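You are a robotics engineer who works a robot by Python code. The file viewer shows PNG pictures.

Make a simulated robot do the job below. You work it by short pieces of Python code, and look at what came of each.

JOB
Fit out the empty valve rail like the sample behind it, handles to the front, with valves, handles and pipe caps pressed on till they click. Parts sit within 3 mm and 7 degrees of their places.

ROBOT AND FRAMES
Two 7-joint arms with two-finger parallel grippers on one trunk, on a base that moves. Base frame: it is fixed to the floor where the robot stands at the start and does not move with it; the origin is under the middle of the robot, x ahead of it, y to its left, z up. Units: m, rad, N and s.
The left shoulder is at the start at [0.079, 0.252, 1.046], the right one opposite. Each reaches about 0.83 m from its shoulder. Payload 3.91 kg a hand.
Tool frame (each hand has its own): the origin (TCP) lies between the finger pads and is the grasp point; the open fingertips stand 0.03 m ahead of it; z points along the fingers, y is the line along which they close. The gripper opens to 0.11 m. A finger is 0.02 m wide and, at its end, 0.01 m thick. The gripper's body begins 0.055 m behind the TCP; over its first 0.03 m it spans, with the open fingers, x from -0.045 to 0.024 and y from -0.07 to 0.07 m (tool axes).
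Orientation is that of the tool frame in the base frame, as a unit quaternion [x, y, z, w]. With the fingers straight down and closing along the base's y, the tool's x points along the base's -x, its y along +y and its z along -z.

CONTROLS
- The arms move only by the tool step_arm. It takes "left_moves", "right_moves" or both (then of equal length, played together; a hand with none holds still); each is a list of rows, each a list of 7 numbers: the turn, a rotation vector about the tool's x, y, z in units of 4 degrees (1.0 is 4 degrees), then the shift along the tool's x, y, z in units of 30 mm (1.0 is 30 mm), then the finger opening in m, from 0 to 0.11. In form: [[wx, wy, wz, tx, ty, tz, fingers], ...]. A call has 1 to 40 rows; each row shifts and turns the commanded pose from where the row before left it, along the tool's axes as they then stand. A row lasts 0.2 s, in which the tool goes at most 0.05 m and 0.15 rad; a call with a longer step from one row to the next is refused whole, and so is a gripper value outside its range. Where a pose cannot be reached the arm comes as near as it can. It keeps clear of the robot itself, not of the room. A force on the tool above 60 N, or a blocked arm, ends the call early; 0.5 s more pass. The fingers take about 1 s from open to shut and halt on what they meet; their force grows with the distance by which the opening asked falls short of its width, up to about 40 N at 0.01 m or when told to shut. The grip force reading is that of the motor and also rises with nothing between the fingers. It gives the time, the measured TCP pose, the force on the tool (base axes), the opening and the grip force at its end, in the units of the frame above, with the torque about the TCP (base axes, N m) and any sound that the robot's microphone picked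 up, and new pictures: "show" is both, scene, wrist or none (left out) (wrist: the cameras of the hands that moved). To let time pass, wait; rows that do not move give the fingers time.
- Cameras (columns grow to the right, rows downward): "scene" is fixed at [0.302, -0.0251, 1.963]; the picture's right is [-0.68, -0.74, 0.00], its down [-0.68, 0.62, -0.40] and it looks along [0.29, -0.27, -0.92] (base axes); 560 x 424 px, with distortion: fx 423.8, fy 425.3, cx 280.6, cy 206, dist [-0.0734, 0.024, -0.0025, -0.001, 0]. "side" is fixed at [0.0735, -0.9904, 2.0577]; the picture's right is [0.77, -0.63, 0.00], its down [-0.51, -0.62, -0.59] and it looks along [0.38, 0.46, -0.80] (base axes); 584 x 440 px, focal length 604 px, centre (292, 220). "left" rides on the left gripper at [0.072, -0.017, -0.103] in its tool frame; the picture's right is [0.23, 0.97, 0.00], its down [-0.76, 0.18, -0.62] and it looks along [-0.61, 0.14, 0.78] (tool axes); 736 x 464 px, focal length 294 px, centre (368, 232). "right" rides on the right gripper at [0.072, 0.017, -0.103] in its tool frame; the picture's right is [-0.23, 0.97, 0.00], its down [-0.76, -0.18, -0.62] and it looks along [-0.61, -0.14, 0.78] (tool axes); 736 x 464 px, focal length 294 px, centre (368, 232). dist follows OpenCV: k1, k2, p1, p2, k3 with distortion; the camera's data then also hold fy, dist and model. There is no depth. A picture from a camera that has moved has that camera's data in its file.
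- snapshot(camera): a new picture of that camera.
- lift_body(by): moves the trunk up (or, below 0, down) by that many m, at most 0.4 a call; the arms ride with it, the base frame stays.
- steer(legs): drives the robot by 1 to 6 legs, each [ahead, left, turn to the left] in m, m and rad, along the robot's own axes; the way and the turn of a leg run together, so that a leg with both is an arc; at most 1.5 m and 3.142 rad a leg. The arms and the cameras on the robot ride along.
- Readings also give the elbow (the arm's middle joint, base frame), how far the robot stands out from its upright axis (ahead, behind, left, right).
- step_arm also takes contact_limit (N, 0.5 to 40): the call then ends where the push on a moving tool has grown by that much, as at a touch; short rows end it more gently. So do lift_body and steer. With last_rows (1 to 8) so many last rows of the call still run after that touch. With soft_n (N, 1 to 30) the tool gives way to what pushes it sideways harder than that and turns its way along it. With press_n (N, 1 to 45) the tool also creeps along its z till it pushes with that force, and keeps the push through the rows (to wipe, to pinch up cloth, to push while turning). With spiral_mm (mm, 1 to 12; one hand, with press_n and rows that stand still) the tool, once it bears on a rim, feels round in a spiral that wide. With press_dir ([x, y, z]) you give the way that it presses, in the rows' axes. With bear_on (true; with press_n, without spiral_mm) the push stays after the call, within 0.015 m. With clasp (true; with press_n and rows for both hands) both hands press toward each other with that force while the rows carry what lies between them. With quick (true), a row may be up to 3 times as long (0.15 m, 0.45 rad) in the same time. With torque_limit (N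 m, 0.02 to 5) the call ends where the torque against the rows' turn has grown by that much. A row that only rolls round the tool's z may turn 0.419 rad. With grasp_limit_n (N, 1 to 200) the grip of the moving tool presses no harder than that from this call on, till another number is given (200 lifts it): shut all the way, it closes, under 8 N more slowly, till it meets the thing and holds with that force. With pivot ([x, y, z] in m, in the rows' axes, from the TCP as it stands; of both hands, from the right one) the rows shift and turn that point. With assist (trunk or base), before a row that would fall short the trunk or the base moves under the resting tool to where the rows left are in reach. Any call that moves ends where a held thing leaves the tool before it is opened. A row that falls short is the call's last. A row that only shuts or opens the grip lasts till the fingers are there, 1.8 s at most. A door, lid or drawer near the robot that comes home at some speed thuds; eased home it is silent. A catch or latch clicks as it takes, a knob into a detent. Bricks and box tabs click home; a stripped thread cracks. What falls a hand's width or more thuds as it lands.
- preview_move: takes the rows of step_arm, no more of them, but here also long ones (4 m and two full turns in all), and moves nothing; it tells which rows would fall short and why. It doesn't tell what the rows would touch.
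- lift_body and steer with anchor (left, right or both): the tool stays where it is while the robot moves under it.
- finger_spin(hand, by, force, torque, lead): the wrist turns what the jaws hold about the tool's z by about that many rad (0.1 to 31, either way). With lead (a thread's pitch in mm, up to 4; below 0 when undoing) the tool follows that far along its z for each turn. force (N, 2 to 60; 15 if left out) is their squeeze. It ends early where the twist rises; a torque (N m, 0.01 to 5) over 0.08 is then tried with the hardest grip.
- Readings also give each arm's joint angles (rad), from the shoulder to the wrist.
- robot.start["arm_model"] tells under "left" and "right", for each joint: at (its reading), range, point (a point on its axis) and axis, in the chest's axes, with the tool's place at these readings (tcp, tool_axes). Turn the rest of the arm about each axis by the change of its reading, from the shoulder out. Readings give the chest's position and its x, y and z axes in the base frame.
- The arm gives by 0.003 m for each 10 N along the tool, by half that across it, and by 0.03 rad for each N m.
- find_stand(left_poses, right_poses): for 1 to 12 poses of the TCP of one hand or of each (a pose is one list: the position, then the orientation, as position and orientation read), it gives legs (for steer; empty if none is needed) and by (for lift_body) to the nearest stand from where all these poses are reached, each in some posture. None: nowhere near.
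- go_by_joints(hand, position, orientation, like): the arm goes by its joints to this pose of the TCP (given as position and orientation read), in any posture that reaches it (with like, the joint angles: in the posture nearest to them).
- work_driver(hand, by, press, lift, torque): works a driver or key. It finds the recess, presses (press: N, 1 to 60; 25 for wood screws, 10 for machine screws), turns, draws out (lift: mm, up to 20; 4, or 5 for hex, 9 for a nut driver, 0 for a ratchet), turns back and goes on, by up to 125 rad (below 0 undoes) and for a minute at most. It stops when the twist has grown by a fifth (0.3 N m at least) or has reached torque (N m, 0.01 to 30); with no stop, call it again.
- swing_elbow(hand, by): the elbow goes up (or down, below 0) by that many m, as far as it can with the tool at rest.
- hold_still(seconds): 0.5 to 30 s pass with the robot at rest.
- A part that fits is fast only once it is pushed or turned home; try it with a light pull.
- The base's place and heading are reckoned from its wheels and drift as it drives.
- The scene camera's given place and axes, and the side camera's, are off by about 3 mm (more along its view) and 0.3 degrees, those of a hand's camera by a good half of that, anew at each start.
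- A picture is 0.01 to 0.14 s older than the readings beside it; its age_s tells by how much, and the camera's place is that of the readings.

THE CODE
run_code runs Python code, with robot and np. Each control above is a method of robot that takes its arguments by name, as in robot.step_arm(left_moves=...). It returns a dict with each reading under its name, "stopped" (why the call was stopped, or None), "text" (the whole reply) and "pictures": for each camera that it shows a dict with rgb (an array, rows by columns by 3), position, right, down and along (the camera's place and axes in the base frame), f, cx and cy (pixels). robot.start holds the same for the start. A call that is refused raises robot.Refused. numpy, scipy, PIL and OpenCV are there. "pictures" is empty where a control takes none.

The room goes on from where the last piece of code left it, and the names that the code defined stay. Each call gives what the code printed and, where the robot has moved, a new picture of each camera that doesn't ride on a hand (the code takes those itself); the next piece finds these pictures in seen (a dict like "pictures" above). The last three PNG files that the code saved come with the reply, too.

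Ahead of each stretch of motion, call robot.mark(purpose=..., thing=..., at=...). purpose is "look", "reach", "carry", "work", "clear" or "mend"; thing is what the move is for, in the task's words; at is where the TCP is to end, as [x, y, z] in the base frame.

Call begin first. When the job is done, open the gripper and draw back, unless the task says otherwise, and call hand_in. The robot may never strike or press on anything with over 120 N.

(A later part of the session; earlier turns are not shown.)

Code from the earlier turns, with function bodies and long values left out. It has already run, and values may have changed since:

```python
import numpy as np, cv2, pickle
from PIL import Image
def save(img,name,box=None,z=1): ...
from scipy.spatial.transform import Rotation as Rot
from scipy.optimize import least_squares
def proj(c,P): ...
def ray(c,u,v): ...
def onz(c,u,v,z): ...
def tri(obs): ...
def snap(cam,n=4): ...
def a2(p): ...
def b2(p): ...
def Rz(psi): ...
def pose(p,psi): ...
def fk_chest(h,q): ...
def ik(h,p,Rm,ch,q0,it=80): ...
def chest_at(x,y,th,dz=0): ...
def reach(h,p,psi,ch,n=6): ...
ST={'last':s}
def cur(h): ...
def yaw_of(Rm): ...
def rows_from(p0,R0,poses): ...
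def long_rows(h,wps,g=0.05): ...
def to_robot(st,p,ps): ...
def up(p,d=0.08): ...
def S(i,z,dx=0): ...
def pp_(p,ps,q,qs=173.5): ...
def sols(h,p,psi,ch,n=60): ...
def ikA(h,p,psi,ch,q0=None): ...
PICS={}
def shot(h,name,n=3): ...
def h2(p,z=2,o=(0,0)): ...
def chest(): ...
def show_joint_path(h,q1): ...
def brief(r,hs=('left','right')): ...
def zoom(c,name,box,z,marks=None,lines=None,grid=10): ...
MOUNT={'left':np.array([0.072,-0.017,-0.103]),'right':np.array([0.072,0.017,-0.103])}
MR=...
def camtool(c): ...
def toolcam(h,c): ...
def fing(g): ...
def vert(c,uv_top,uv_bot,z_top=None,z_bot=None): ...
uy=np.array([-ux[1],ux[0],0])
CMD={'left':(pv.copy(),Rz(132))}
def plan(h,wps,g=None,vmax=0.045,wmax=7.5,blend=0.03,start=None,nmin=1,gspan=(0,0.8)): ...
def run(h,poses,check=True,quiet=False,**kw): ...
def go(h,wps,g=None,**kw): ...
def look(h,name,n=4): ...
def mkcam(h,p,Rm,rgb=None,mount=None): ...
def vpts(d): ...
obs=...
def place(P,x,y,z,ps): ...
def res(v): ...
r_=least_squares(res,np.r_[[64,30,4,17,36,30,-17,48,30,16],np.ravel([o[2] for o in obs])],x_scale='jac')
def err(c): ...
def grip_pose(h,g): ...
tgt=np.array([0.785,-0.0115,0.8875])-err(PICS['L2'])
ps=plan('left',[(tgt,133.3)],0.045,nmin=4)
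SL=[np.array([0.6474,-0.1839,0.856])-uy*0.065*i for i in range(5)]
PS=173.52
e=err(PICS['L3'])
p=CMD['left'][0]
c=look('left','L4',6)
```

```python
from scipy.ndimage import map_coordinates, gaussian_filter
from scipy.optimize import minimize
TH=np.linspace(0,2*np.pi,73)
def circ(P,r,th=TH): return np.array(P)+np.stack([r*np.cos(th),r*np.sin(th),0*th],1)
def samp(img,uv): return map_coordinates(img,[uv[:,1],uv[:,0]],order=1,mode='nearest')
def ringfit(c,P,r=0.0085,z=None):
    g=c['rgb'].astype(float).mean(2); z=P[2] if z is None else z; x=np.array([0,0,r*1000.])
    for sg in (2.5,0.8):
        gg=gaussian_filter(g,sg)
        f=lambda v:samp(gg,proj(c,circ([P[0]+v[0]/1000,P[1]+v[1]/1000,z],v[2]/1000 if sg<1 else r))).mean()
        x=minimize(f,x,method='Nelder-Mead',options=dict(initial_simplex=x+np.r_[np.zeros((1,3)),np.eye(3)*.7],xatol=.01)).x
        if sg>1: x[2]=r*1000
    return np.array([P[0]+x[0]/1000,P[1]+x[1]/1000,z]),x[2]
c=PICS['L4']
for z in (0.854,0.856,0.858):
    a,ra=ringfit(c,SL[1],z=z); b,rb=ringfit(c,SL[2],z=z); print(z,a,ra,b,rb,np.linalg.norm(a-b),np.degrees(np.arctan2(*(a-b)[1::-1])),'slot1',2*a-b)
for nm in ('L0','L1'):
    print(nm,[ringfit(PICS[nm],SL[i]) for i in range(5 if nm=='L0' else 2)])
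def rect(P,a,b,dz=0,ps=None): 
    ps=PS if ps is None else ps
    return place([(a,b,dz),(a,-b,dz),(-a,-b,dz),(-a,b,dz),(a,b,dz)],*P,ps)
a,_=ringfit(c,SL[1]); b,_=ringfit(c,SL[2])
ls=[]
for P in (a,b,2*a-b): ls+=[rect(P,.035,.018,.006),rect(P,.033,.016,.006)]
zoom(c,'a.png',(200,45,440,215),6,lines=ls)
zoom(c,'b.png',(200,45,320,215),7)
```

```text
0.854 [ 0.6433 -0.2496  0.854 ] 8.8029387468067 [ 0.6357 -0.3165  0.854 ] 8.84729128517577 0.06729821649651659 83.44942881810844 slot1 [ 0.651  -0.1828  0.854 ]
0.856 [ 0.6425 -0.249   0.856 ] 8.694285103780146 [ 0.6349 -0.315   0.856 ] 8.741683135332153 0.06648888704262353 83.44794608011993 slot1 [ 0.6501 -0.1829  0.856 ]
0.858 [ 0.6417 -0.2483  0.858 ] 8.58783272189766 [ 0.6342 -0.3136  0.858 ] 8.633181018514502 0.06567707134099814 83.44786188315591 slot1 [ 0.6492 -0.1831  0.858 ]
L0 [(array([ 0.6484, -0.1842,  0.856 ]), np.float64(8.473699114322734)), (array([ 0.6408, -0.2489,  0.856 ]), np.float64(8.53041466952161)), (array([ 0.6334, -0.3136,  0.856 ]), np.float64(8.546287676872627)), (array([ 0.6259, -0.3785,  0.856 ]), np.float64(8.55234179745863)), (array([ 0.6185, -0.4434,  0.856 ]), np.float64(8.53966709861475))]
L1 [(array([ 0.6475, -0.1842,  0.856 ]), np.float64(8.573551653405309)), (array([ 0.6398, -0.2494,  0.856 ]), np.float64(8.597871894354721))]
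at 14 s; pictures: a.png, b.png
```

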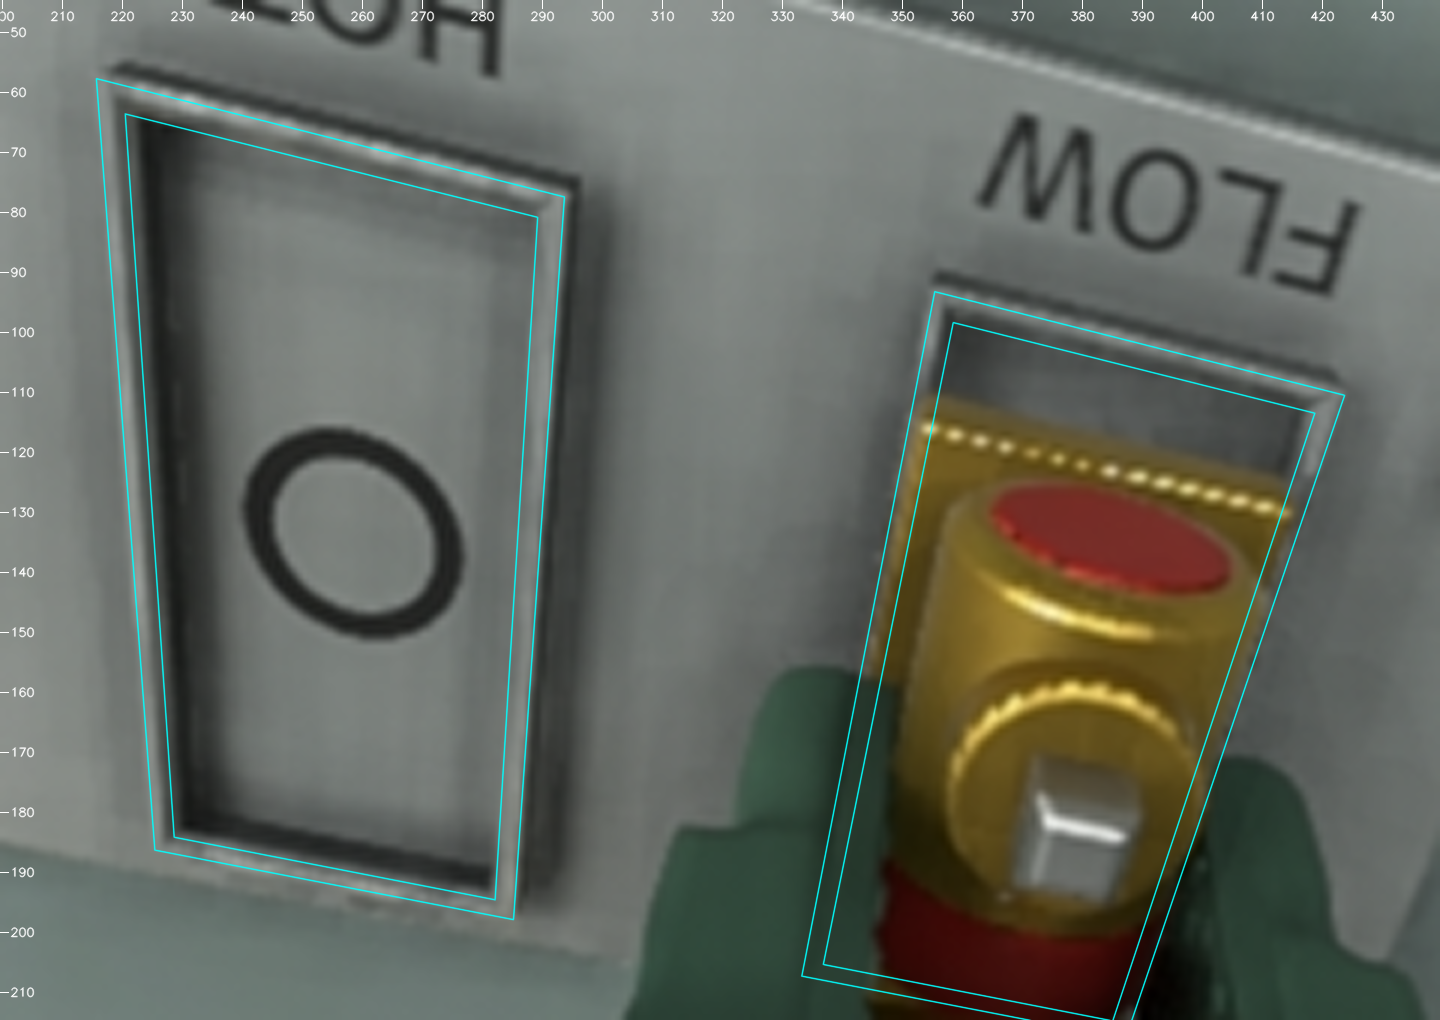

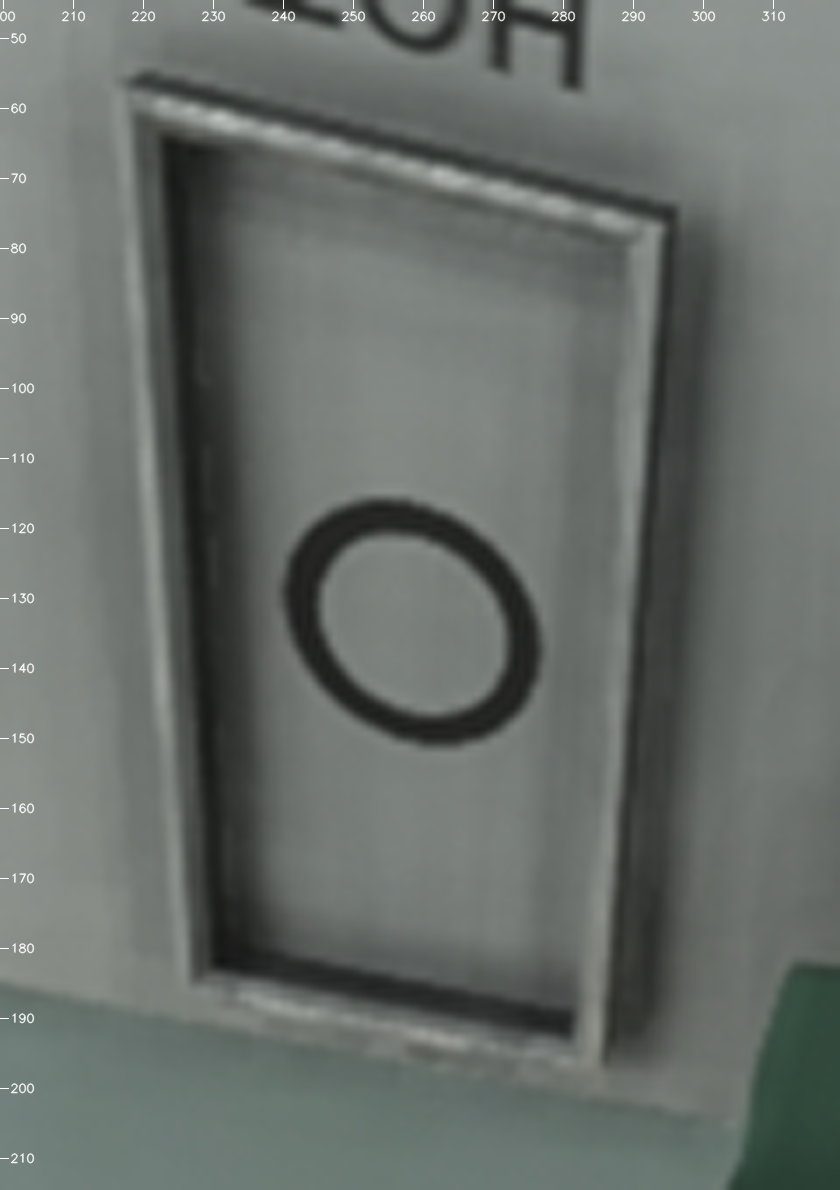

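```python
ims=[zoom(PICS['L1'],'t.png',(235,128,275,188),9,grid=5),zoom(PICS['L1'],'t.png',(455,175,495,235),9,grid=5),zoom(PICS['L2'],'t.png',(290,140,330,200),9,grid=5),zoom(PICS['L2'],'t.png',(408,165,448,225),9,grid=5)]
ims=[np.clip(i.astype(float)*1.7,0,255).astype(np.uint8) for i in ims]
Image.fromarray(np.hstack(ims)).save('a.png')
im=zoom(PICS['L4'],'t.png',(340,80,435,145),14,grid=5); Image.fromarray(np.clip(im.astype(float)*1.5,0,255).astype(np.uint8)).save('b.png')
zoom(PICS['L4'],'c.png',(0,5,190,200),6)
```

```text
at 14 s; pictures: t.png, b.png, c.png
```

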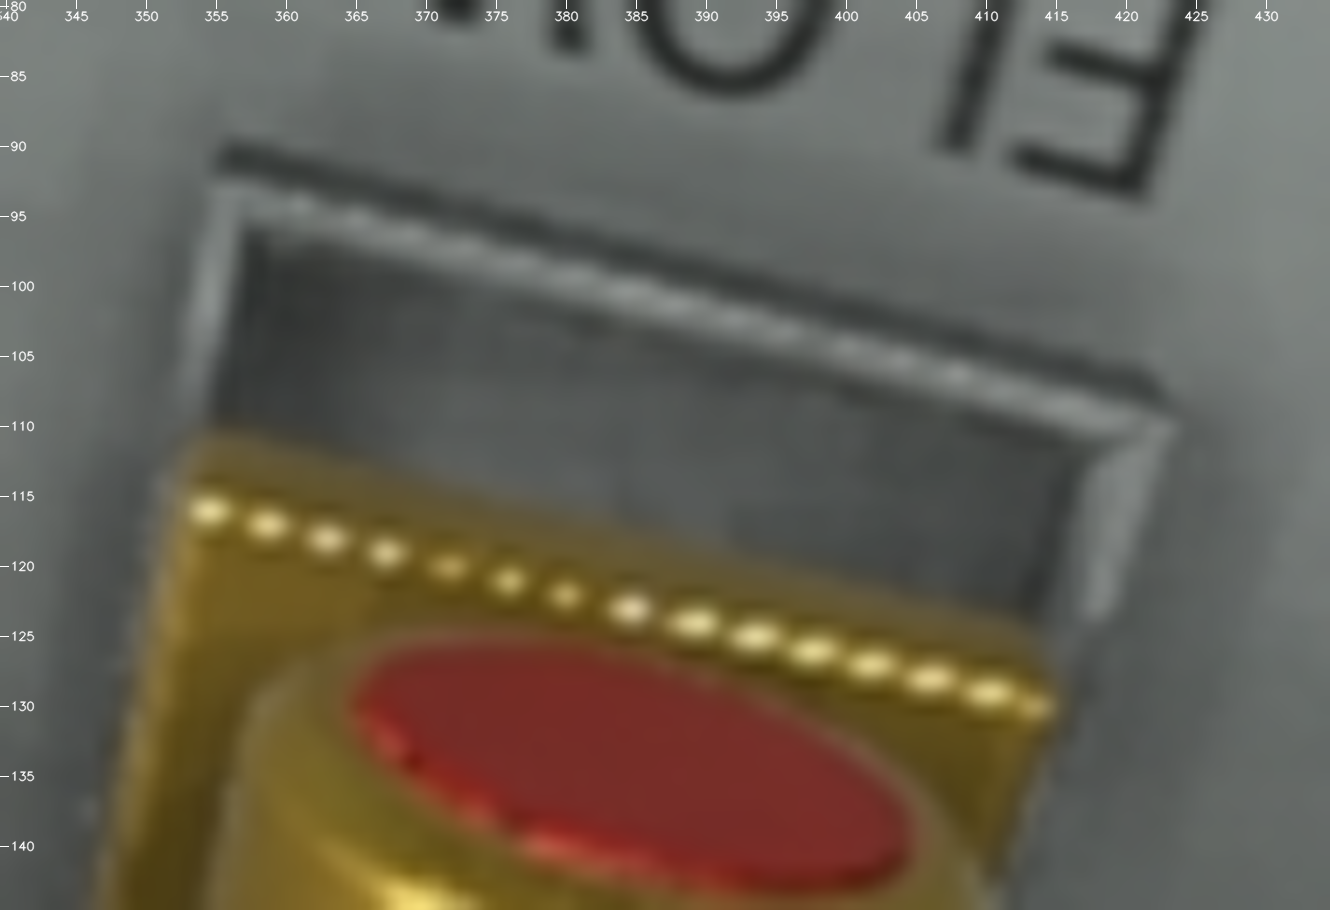

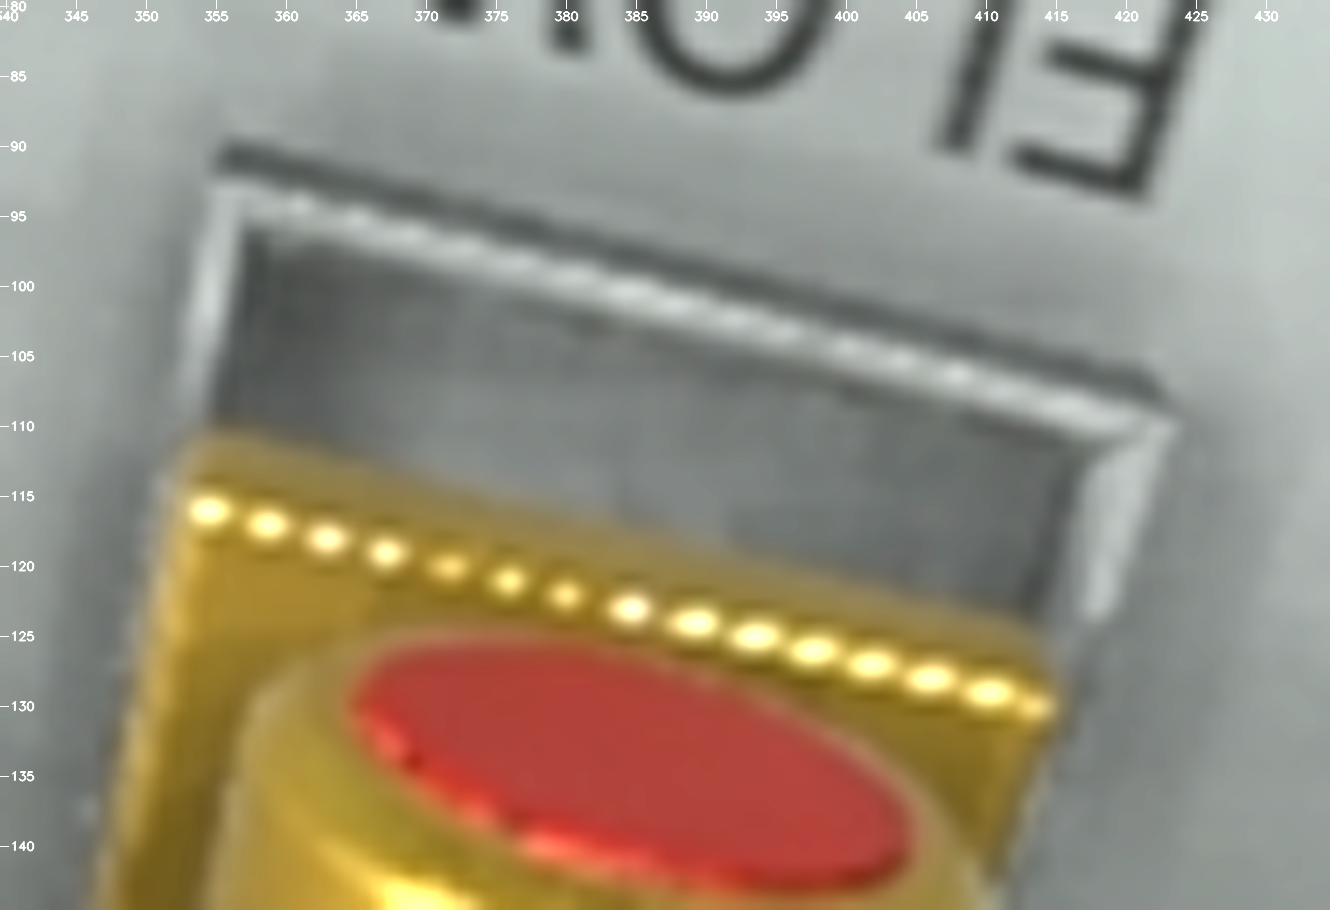

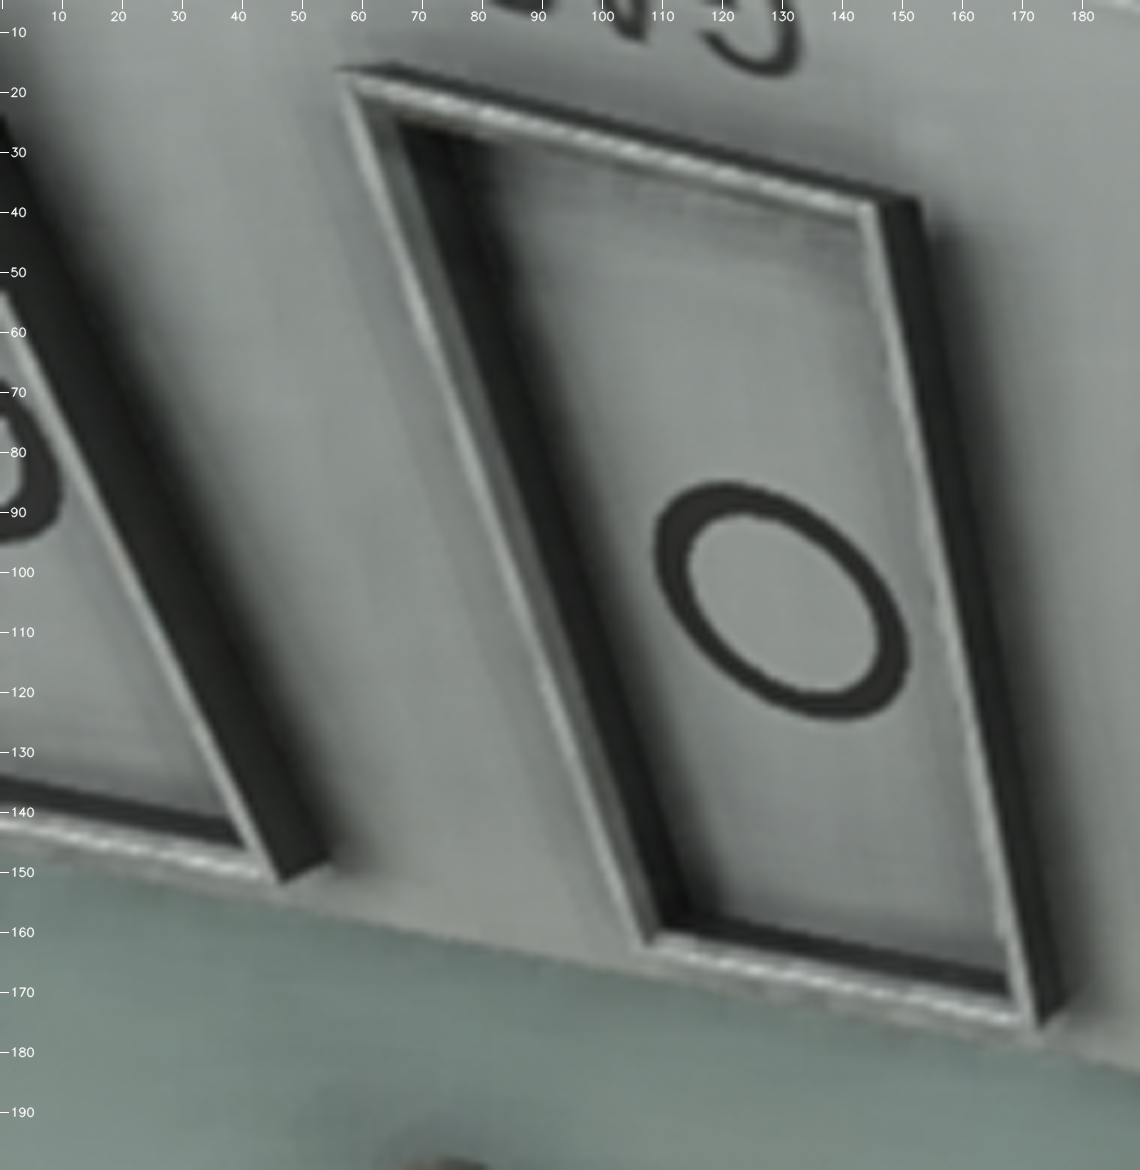

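```python
Image.fromarray(np.hstack(ims)).save('a.png')
```

```text
at 14 s; pictures: a.png
```

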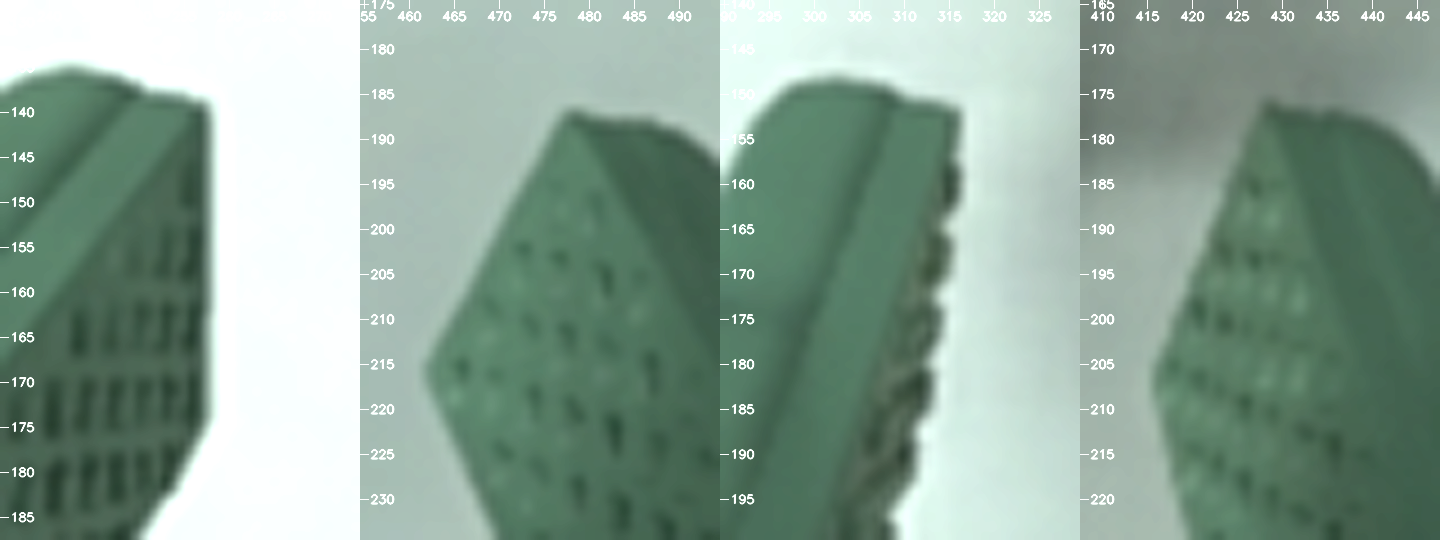

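```python
def ringuv(c,P):
    Q,_=ringfit(c,P); return proj(c,Q)[0]
RO=[('L0',i,ringuv(PICS['L0'],SL[i])) for i in range(5)]+[('L1',i,ringuv(PICS['L1'],SL[i])) for i in range(2)]+[('L4',i,ringuv(PICS['L4'],SL[i]+[.002,0,0])) for i in (1,2)]
FO={'left':[(.1101,-1,1,(258.2,138.8)),(.1101,-1,-1,(258.2,175)),(.1101,1,1,(477.3,186.3)),(.1101,1,-1,(461.4,216.3)),(.0551,-1,1,(316.4,151.5)),(.0551,1,1,(428,175.6)),(.0551,1,-1,(415.4,207))]}
def cal_cam(h,p,Rm,m):
    Rc=Rm@Rot.from_rotvec(np.radians(m[3:6])).as_matrix()@MR[h]
    return dict(position=p+Rm@(MOUNT[h]+m[:3]/1000),right=Rc[:,0],down=Rc[:,1],along=Rc[:,2],f=293.5,cx=368.,cy=232.)
names=['L0','L1','L2','L3','L4']
VO={'L1':obs[0][1],'L2':obs[1][1],'L3':dict(A=(352.8,115.5),B=(415,130),Ab=(354.2,110),Bb=(413.3,124.3),stem=(379.7,188),boss=(379,179),disc=(384.9,134.3))}
def res(v,show=False):
    m=v[:6]; w,dl,tz=v[6:9]; rail=v[9:14]; dims=v[14:24]; vz=v[24]; vp=v[25:28]; vp3=v[28:31]; nz=v[31:46].reshape(5,3); oth=v[46:52].reshape(2,3); out=[]
    C={}
    for k,n in enumerate(names):
        p,Rm=camtool(PICS[n]); C[n]=cal_cam('left',p+nz[k]/1000,Rm,m)
    out+=list(m[:3]/1.7)+list(m[3:]/0.17)+[(w-10)/.7,dl/.5,(tz-30)/.5,(rail[4]-65)/.2]+list(nz.ravel()/.3)
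    tc=cal_cam('left',np.zeros(3),np.eye(3),m)
    for g,sy,sx,uv in FO['left']: out+=list((proj(tc,[sx*w/1000,sy*(g/2+dl/1000),tz/1000])[0]-uv)/.4)
    for n,i,uv in RO: out+=list((proj(C[n],place([0,-i*rail[4]/1000,0],*rail[:3]/1000,rail[3]))[0]-uv)/.2)
    V=vpts(dims/1000)
    for n,o in VO.items():
        q=vp3 if n=='L3' else vp
        for k,uv in o.items(): out+=list((proj(C[n],place(V[k],q[0]/1000,q[1]/1000,vz/1000,q[2]))[0]-uv)/.5)
    out+=list((vp3-vp)/[.5,.5,1])
    for j in (0,1):
        for k,uv in obs[2+j][1].items(): out+=list((proj(C['L0'],place(V[k],oth[j,0]/1000,oth[j,1]/1000,vz/1000,oth[j,2]))[0]-uv)/.5)
    return np.array(out)
x0=np.r_[np.zeros(6),10,0,30,647.4,-183.9,856,-6.5,65,r_.x[:10],848,785,-11.6,133.3,785,-11.6,133.3,np.zeros(15),602,155,234,709,181,147]
B=least_squares(res,x0); v=B.x; sd=np.sqrt(np.diag(np.linalg.inv(B.jac.T@B.jac)))
print('mount',v[:6].round(2),sd[:6].round(2)); print('finger',v[6:9].round(2)); print('rail',v[9:14].round(2),sd[9:14].round(2)); print('dims',v[14:24].round(1),'table',v[24].round(1),sd[24].round(1)); print(v[25:31].round(1)); print(v[31:46].reshape(5,3).round(2)); print(np.sqrt(np.mean(B.fun**2)))
```

```text
mount [-0.03 -1.02 -0.84 -0.19 -0.28 -0.25] [0.38 0.2  0.74 0.06 0.08 0.06]
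finger [ 9.75  0.62 30.07]
rail [ 649.58 -183.32  859.25   -6.41   65.13] [0.4  0.28 0.75 0.08 0.09]
dims [ 62.5  28.8   6.7  16.9  40.3  32.6 -17.9  45.3  29.6  16.5] table 851.1 1.8
[784.9 -12.  133.5 784.9 -11.8 133.8]
[[ 0.04 -0.02  0.13]
 [-0.21  0.04  0.24]
 [ 0.29 -0.32  0.09]
 [ 0.01 -0.07  0.01]
 [-0.13  0.37 -0.46]]
0.683327190551826
at 14 s; pictures: none, as the robot has not moved
```

```python
CAL={'left':v[:6].copy(),'right':np.zeros(6)}
def cc(c):
    p,Rm=camtool(c); d=cal_cam(c['hand'],p,Rm,CAL[c['hand']]); d['rgb']=c['rgb']; d['p']=p; d['R']=Rm; return d
ZP=0.8592; ZT=0.8512; VD=v[14:24]/1000; PS=173.58
ux=np.array([np.cos(np.radians(PS-180)),np.sin(np.radians(PS-180)),0]); uy=np.array([-ux[1],ux[0],0])
SL=[np.array([0.6496,-0.1833,ZP])-uy*0.0651*i for i in range(5)]
c=cc(PICS['L4'])
for b_,t_ in [((54.5,148),(46.3,152)),((177.5,173),(172.7,176.3)),((152.6,37.6),(145.8,38.5))]: print(vert(c,t_,b_,z_bot=ZP)[1]-ZP)
a,_=ringfit(c,SL[1]); b,_=ringfit(c,SL[2]); s1=a+uy*0.0651; print(a,b,np.linalg.norm(a-b),'slot1',s1)
for uv,P in [((355.6,89.4),s1),((422.3,106),s1),((219.5,54.5),a),((296.5,74),a),((152.6,37.6),b),((177.5,173),b),((64,15),b)]:
    d=onz(c,*uv,ZP)-P; print('outer bottom corner',(d@ux*1000).round(2),(d@uy*1000).round(2))
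zb=c['p'][2]-(0.8871-ZT)
for uv,dz in [((353.8,109.8),0),((413.6,124.3),0),((352.5,115.7),.006),((415.3,130.2),.006)]:
    d=onz(c,*uv,zb+dz)-s1; print('valve front corner',(d@ux*1000).round(2),(d@uy*1000).round(2))
def fitvalve(c,o,guess,fixz=True):
    V=vpts(VD)
    f=lambda x:np.concatenate([proj(c,place(V[k],x[0]/1000,x[1]/1000,guess[2],x[2]))[0]-uv for k,uv in o.items()])
    r=least_squares(f,[guess[0]*1000,guess[1]*1000,guess[3]]); return np.array([r.x[0]/1000,r.x[1]/1000,guess[2]]),r.x[2],np.std(r.fun)
Pv,yv,e_=fitvalve(c,VO['L3'],(*c['p'][:2],zb,PS)); print(Pv,yv,e_,'in tool',c['R'].T@(Pv-c['p'])*1000,'to seat',(s1-Pv)@ux*1000,(s1-Pv)@uy*1000)
```

```text
0.005522346330415706
0.004968316848064647
0.00527069392406776
[ 0.6427 -0.2485  0.8592] [ 0.6354 -0.3136  0.8592] 0.06547576757040097 slot1 [ 0.6499 -0.1838  0.8592]
outer bottom corner -34.96 -17.49
outer bottom corner -35.23 18.19
outer bottom corner -34.89 -18.27
outer bottom corner -35.03 17.89
outer bottom corner -34.83 17.85
outer bottom corner 35.84 17.81
outer bottom corner -34.75 -18.32
valve front corner -31.33 -16.89
valve front corner -31.44 11.9
valve front corner -30.49 -17.09
valve front corner -30.84 12.14
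[ 0.6498 -0.1859  0.8807] 174.27151306872915 0.35570475252755823 in tool [-0.5683  0.0585 35.9001] to seat -0.12329328010764352 2.073223952721913
at 14 s; pictures: none, as the robot has not moved
```

```python
p=CMD['left'][0]; q=p+uy*0.0024
ps=plan('left',[(q+[0,0,-0.010],PS-0.25),(q+[0,0,-0.0255],PS-0.25)],vmax=0.005,wmax=1,blend=0.003)
print(len(ps))
r=run('left',ps,contact_limit=8)
c=look('left','L5',4); zoom(c,'a.png',(290,70,450,270),5.5)
```

```text
8
STOPPED: stopped in row 7 (left hand): the force on the tool changed by as much as was asked; the commanded pose now lies on the row's line, as far along as the tool got
  | left joints allow a turn about the tool's z of: [4.363, -1.92] / stopped in row 7 (left hand): the force on the tool changed by as much as was asked; the commanded pose now lies on the row's line, as far along as the tool got
  left t 16.2 [0.6507, -0.1826, 0.9028] yaw 173.69 F [0.9, 0.2, -1.0] M [0.01, -0.06, 0.04] gap 0.0231 40.1 q [2.388, 0.581, -1.717, 1.974, 1.742, -1.48, 1.367]
  L5 cam-tcp [ 0.6499 -0.1825  0.9032] yaw 173.68 | minus cmd (mm) [ 0.3 -0.9 12.3] rot(deg) [-0.02 -0.62 -0.35] read-cam [ 0.8 -0.1 -0.4]
at 16 s; pictures: scene, side, a.png
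```

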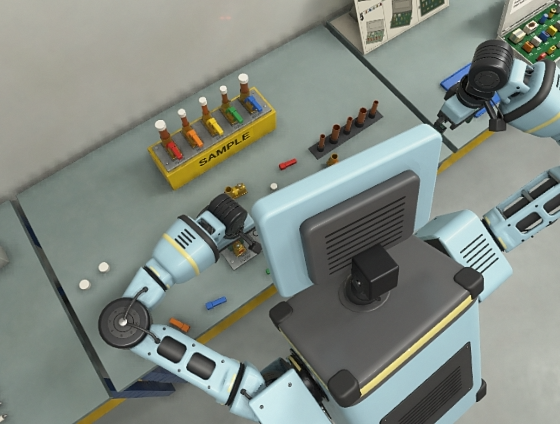

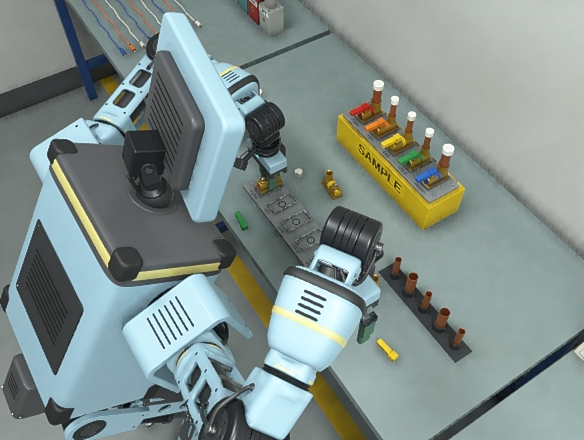

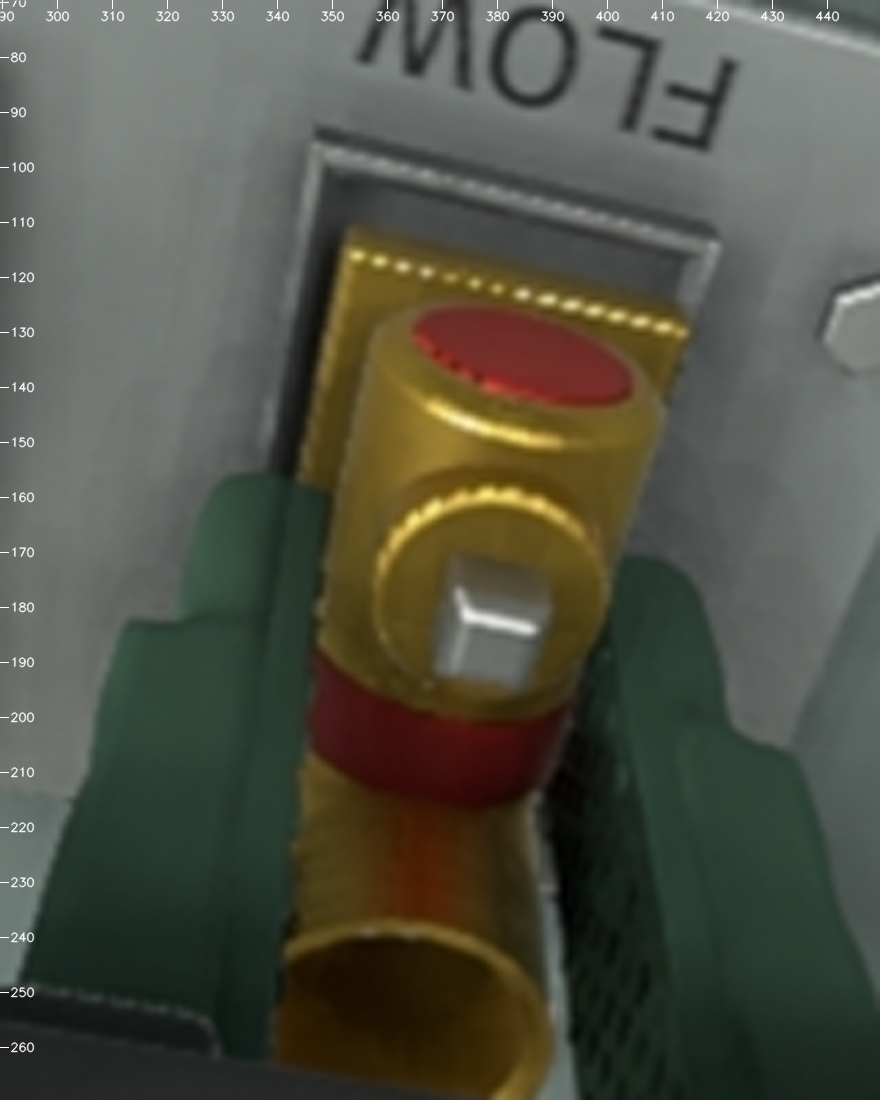

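```python
c=cc(PICS['L5']); save(c['rgb'],'a.png',None,2)
a,ra=ringfit(c,SL[1]); b,rb=ringfit(c,SL[2]); s1=a+uy*0.0651; print(a,b,ra,rb,np.linalg.norm(a-b),'slot1',s1)
for uv,P in [((347,92),s1),((418.5,110),s1)]:
    d=onz(c,*uv,ZP)-P; print('outer bottom corner',(d@ux*1000).round(2),(d@uy*1000).round(2))
zb=c['p'][2]-(0.8871-ZT); print(zb-ZP)
for uv,dz in [((353.8,109.8),0),((413.6,124.3),0),((352.5,115.7),.006),((415.3,130.2),.006)]:
    d=onz(c,*uv,zb+dz)-s1; print('valve front corner',(d@ux*1000).round(2),(d@uy*1000).round(2))
print(c['R'])
print(ST['last']['text'])
zoom(seen['side'],'b.png',(235,140,305,210),14,grid=0)
```

```text
[ 0.642  -0.2486  0.8592] [ 0.6349 -0.3132  0.8592] 8.541218486555925 8.56314621096809 0.06499682804326147 slot1 [ 0.6493 -0.1839  0.8592]
outer bottom corner -34.78 -17.81
outer bottom corner -34.84 17.33
0.008086311885947772
valve front corner -30.15 -13.31
valve front corner -30.23 15.41
valve front corner -29.38 -13.51
valve front corner -29.69 15.66
[[-0.9939  0.1101  0.0107]
 [ 0.1101  0.9939 -0.0009]
 [-0.0108  0.0003 -0.9999]]
t: 16.2
left_position: [0.6507, -0.1826, 0.9028]
left_orientation: [0.055, 0.998, 0.0, 0.005]
left_contact_force: [0.9, 0.2, -1.0]
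left_moment: [0.01, -0.06, 0.04]
left_finger_gap: 0.0231
left_grip_force: 40.1
left_joint angles: [2.388, 0.581, -1.717, 1.974, 1.742, -1.48, 1.367]
left_elbow: [0.5914, 0.117, 1.1163]
right_position: [0.4376, -0.6725, 1.186]
right_orientation: [0.054, 0.999, 0.0, 0.0]
right_contact_force: [0.7, -0.2, 0.0]
right_moment: [-0.01, -0.03, -0.05]
right_finger_gap: 0.11
right_grip_force: 0.1
right_joint angles: [0.892, 2.19, 0.358, 1.916, 2.426, -1.92, 0.52]
right_elbow: [0.1703, -0.7683, 1.2498]
left joints allow a turn about the tool's z of: [4.363, -1.92]
trunk travel left (down, up): [-0.311, 0.203]
robot x, y, heading: [0.1874, -0.2482, -0.109]
stands out: [0.502, 0.314, 0.475, 0.597]
chest position: [0.2451, -0.255, 1.0602]
chest axes: [[0.8338, -0.0891, -0.5449], [0.1062, 0.9943, 0.0], [0.5418, -0.0579, 0.8385]]
stopped in row 7 (left hand): the force on the tool changed by as much as was asked; the commanded pose now lies on the row's line, as far along as the tool got
at 16 s; pictures: a.png, b.png
```

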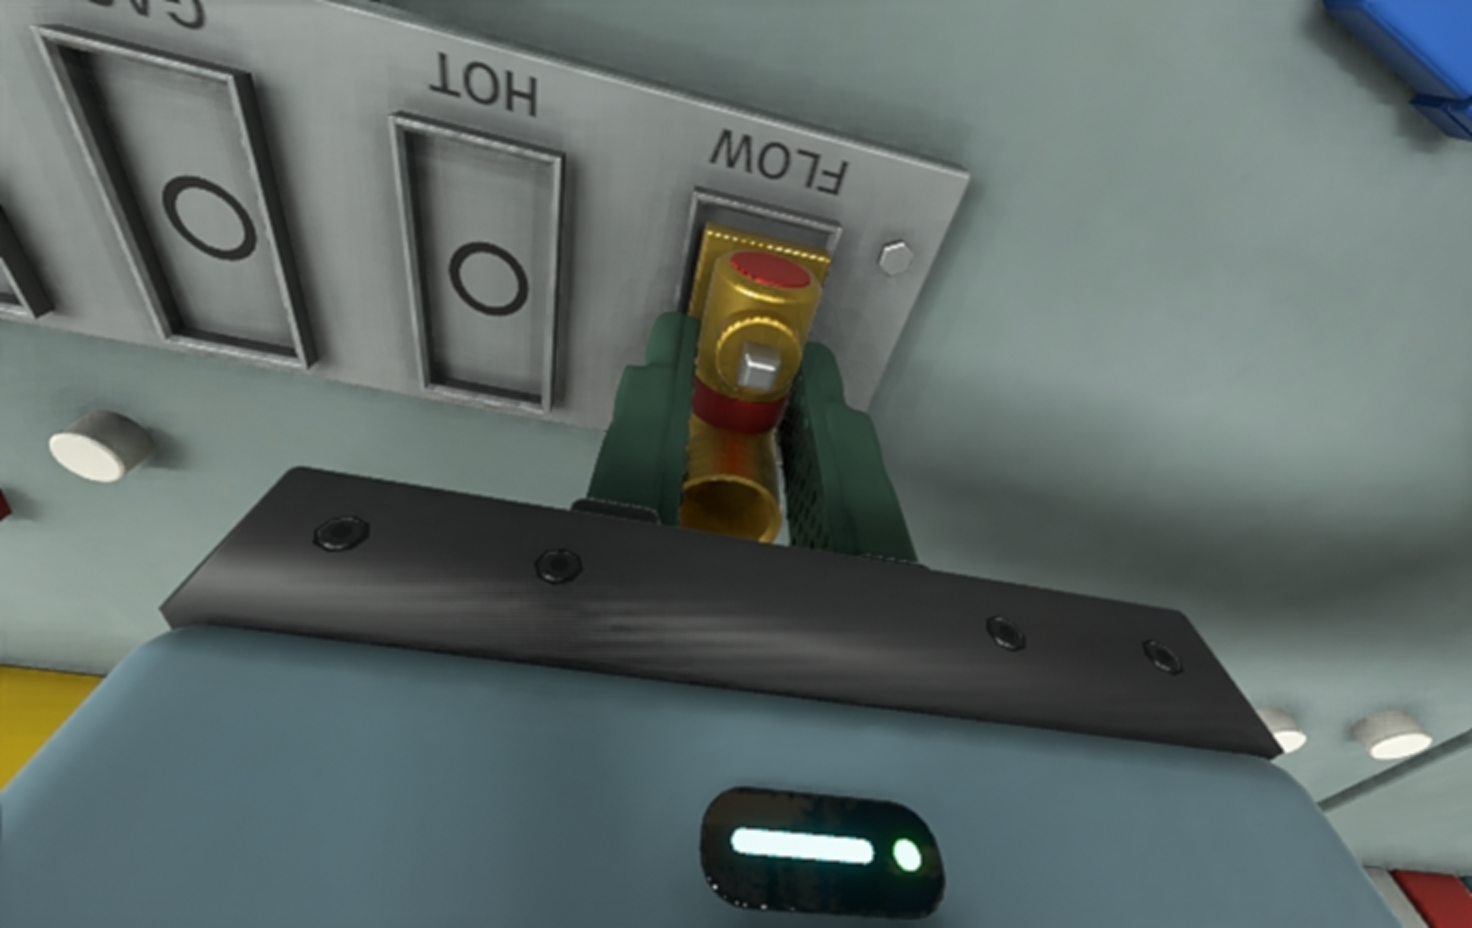

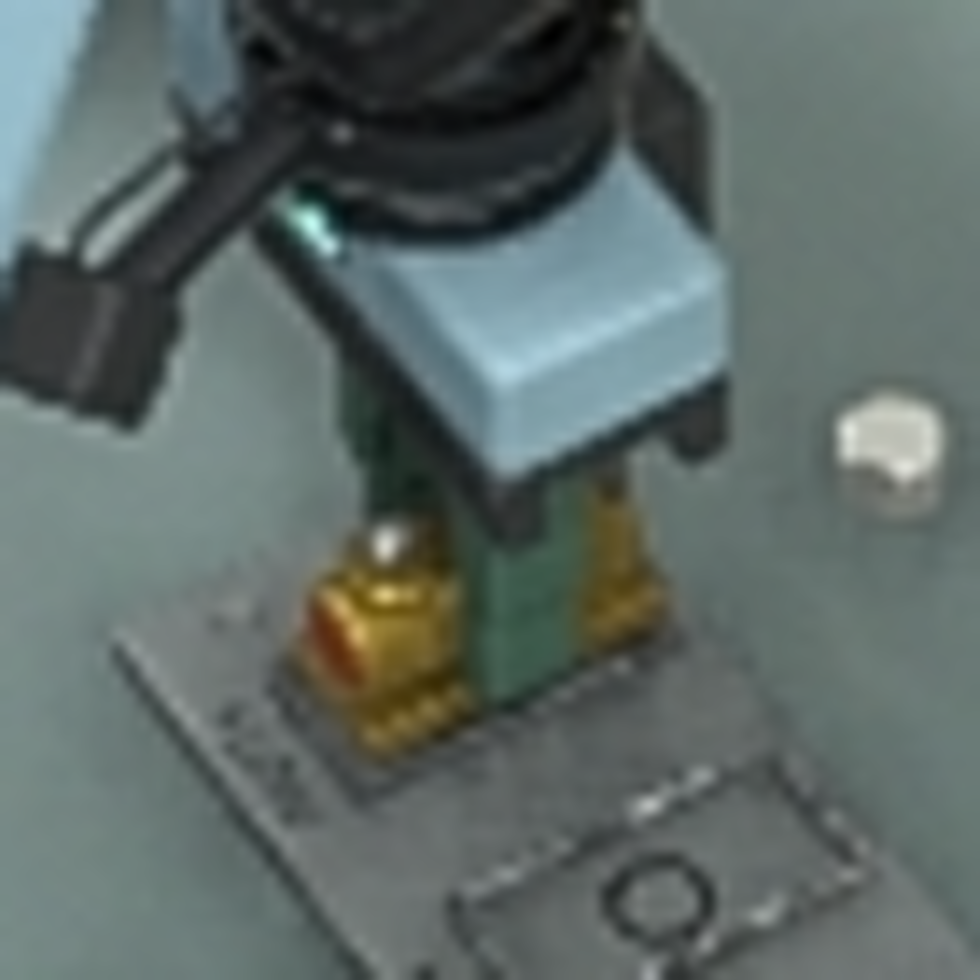

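```python
ZT=0.8487
CMD['left']=(np.r_[CMD['left'][0][:2],0.9032],CMD['left'][1])
p=CMD['left'][0]; q=p-ux*0.0024-uy*0.0015
r=go('left',[(q+[0,0,0.0005],PS-0.25)],nmin=2)
c=cc(look('left','L6',4))
def seatcheck(c,i,nb,corners,zb):
    Q=[ringfit(c,SL[j])[0]+uy*0.0651*(j-i) for j in nb]; s1=np.mean(Q,0); print('seat',s1)
    for uv in corners:
        d=onz(c,*uv,zb)-s1; print('  valve front corner',(d@ux*1000).round(2),(d@uy*1000).round(2))
    return s1
s1=seatcheck(c,0,[1],[(353.8,109.8),(413.6,124.3)],c['p'][2]-(0.8871-ZT))
zoom(c,'a.png',(290,70,450,270),5.5)
```

```text
| left joints allow a turn about the tool's z of: [4.363, -1.92]
  left t 17.0 [0.6467, -0.1839, 0.9039] yaw 173.35 F [0.2, 0.0, -2.6] M [0.0, 0.01, 0.01] gap 0.0231 40.0 q [2.386, 0.579, -1.714, 1.979, 1.749, -1.482, 1.368]
  L6 cam-tcp [ 0.6461 -0.1824  0.9029] yaw 173.30 | minus cmd (mm) [-1.   0.5 -0.8] rot(deg) [-0.01 -0.1   0.03] read-cam [ 0.6 -1.5  1. ]
seat [ 0.6484 -0.1828  0.8592]
  valve front corner -32.54 -14.33
  valve front corner -32.44 14.97
at 17 s; pictures: scene, side, a.png
```

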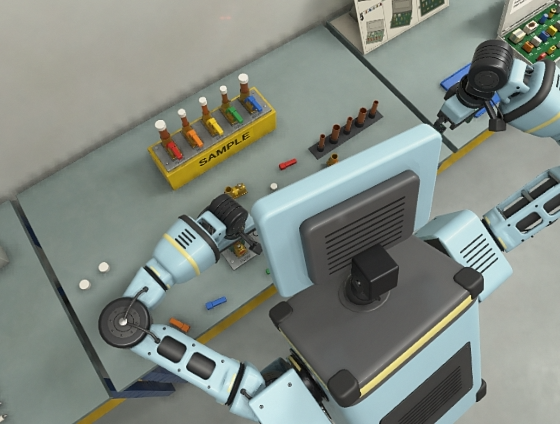

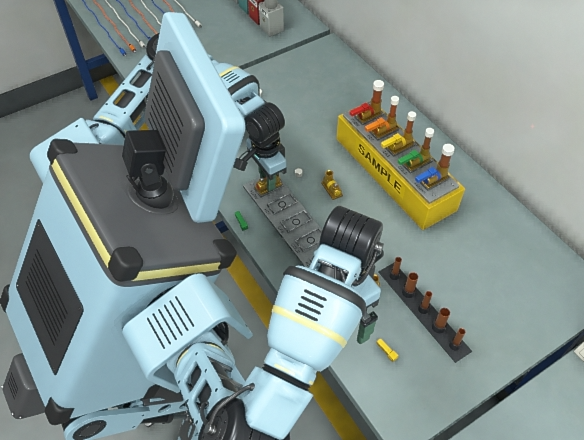

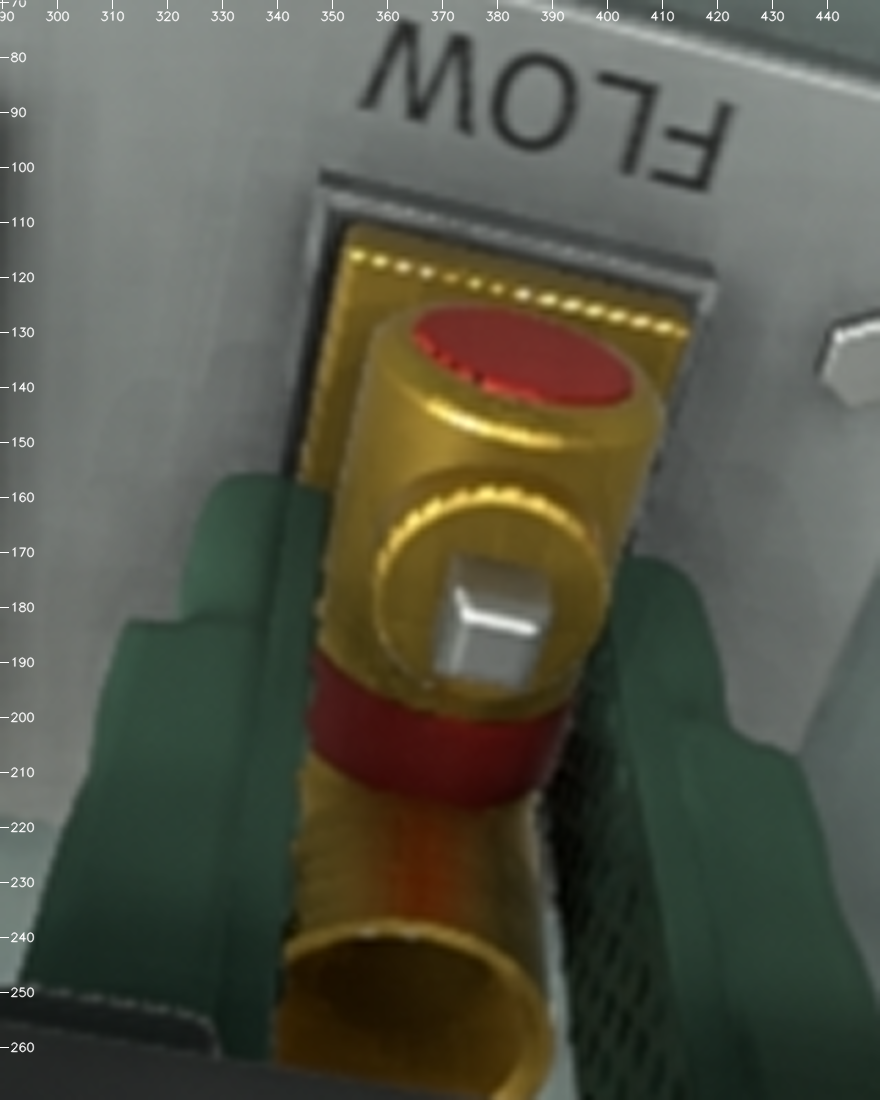

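```python
robot.mark(purpose='work',thing='red valve',at=[0.6475,-0.1833,0.8975])
r=robot.step_arm(left_moves=[[0,0,0,0,0,0,0.0]]*8,press_n=20); ST['last']=r; brief(r,('left',)); print(r.keys())
c=cc(look('left','L7',4)); zoom(c,'a.png',(290,70,450,270),5.5)
```

```text
| left joints allow a turn about the tool's z of: [4.363, -1.571] / heard: snap
  left t 18.7 [0.6484, -0.1836, 0.8967] yaw 173.35 F [2.3, 2.6, 16.1] M [0.11, 0.16, -0.02] gap 0.0231 39.9 q [2.372, 0.579, -1.717, 1.979, 1.731, -1.477, 1.37]
dict_keys(['stopped', 'text', 't', 'left_position', 'left_orientation', 'left_contact_force', 'left_mean force', 'left_moment', 'left_finger_gap', 'left_grip_force', 'left_joint angles', 'left_elbow', 'right_position', 'right_orientation', 'right_contact_force', 'right_mean force', 'right_moment', 'right_finger_gap', 'right_grip_force', 'right_joint angles', 'right_elbow', "left joints allow a turn about the tool's z of", 'trunk travel left (down, up)', 'robot x, y, heading', 'stands out', 'chest position', 'chest axes', 'heard', 'pictures'])
  L7 cam-tcp [ 0.648  -0.1833  0.8971] yaw 173.51 | minus cmd (mm) [ 1.  -0.4 -6.6] rot(deg) [ 0.03 -0.38 -0.18] read-cam [ 0.4 -0.3 -0.4]
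at 19 s; pictures: scene, side, a.png
```

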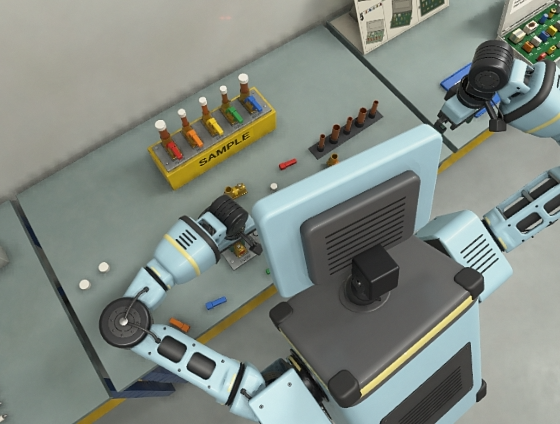

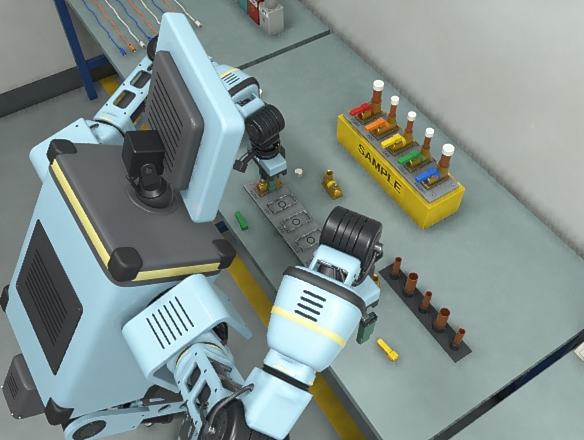

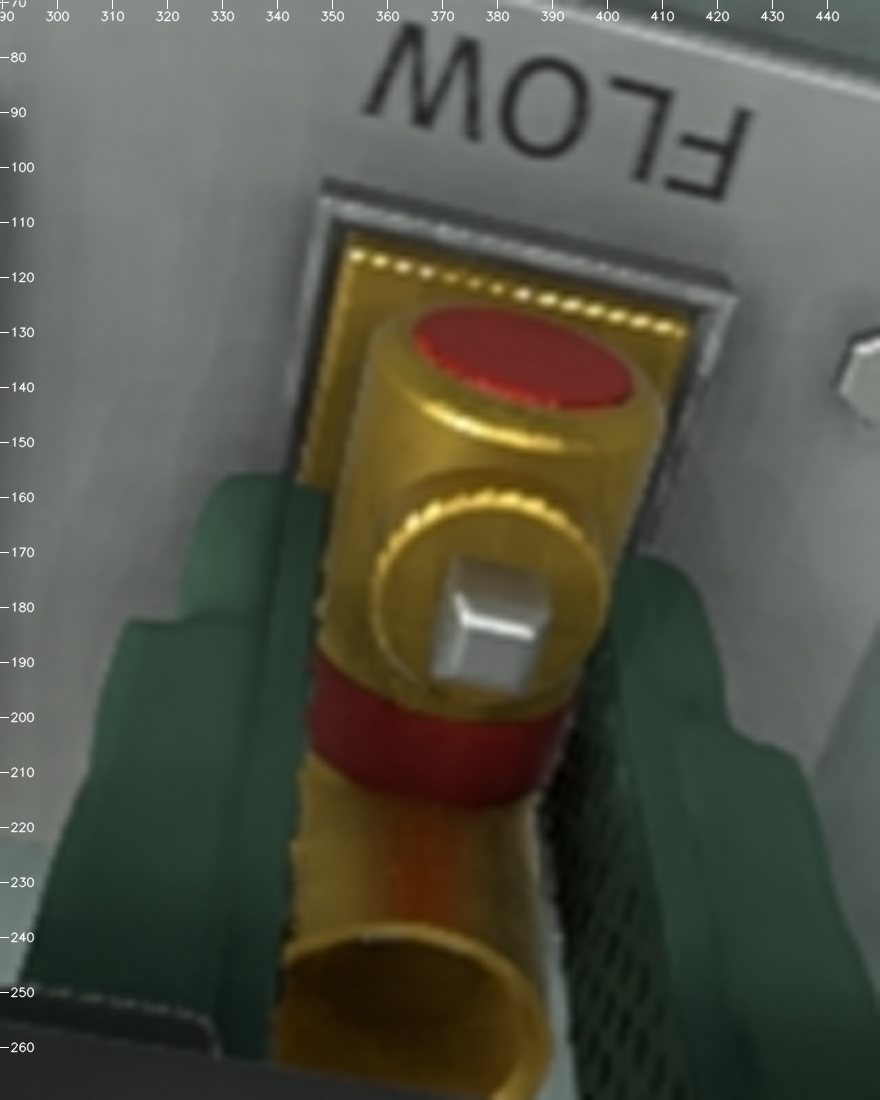

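```python
r=robot.step_arm(left_moves=[[0,0,0,0,0,-0.002/0.03,0.0],[0,0,0,0,0,0,0.0],[0,0,0,0,0,0,0.0]]); ST['last']=r; brief(r,('left',)); print(r.get('left_mean force'))
c=cc(look('left','L8',2))
```

```text
| left joints allow a turn about the tool's z of: [4.363, -1.571]
  left t 19.4 [0.6484, -0.1836, 0.8967] yaw 173.35 F [2.2, 1.7, 12.4] M [0.07, 0.09, -0.02] gap 0.0231 39.9 q [2.372, 0.579, -1.716, 1.979, 1.73, -1.477, 1.37]
[2.35, 2.37, 12.94]
  L8 cam-tcp [ 0.6481 -0.1833  0.897 ] yaw 173.51 | minus cmd (mm) [ 1.  -0.4 -6.7] rot(deg) [ 0.03 -0.39 -0.18] read-cam [ 0.3 -0.3 -0.3]
at 19 s; pictures: scene, side
```

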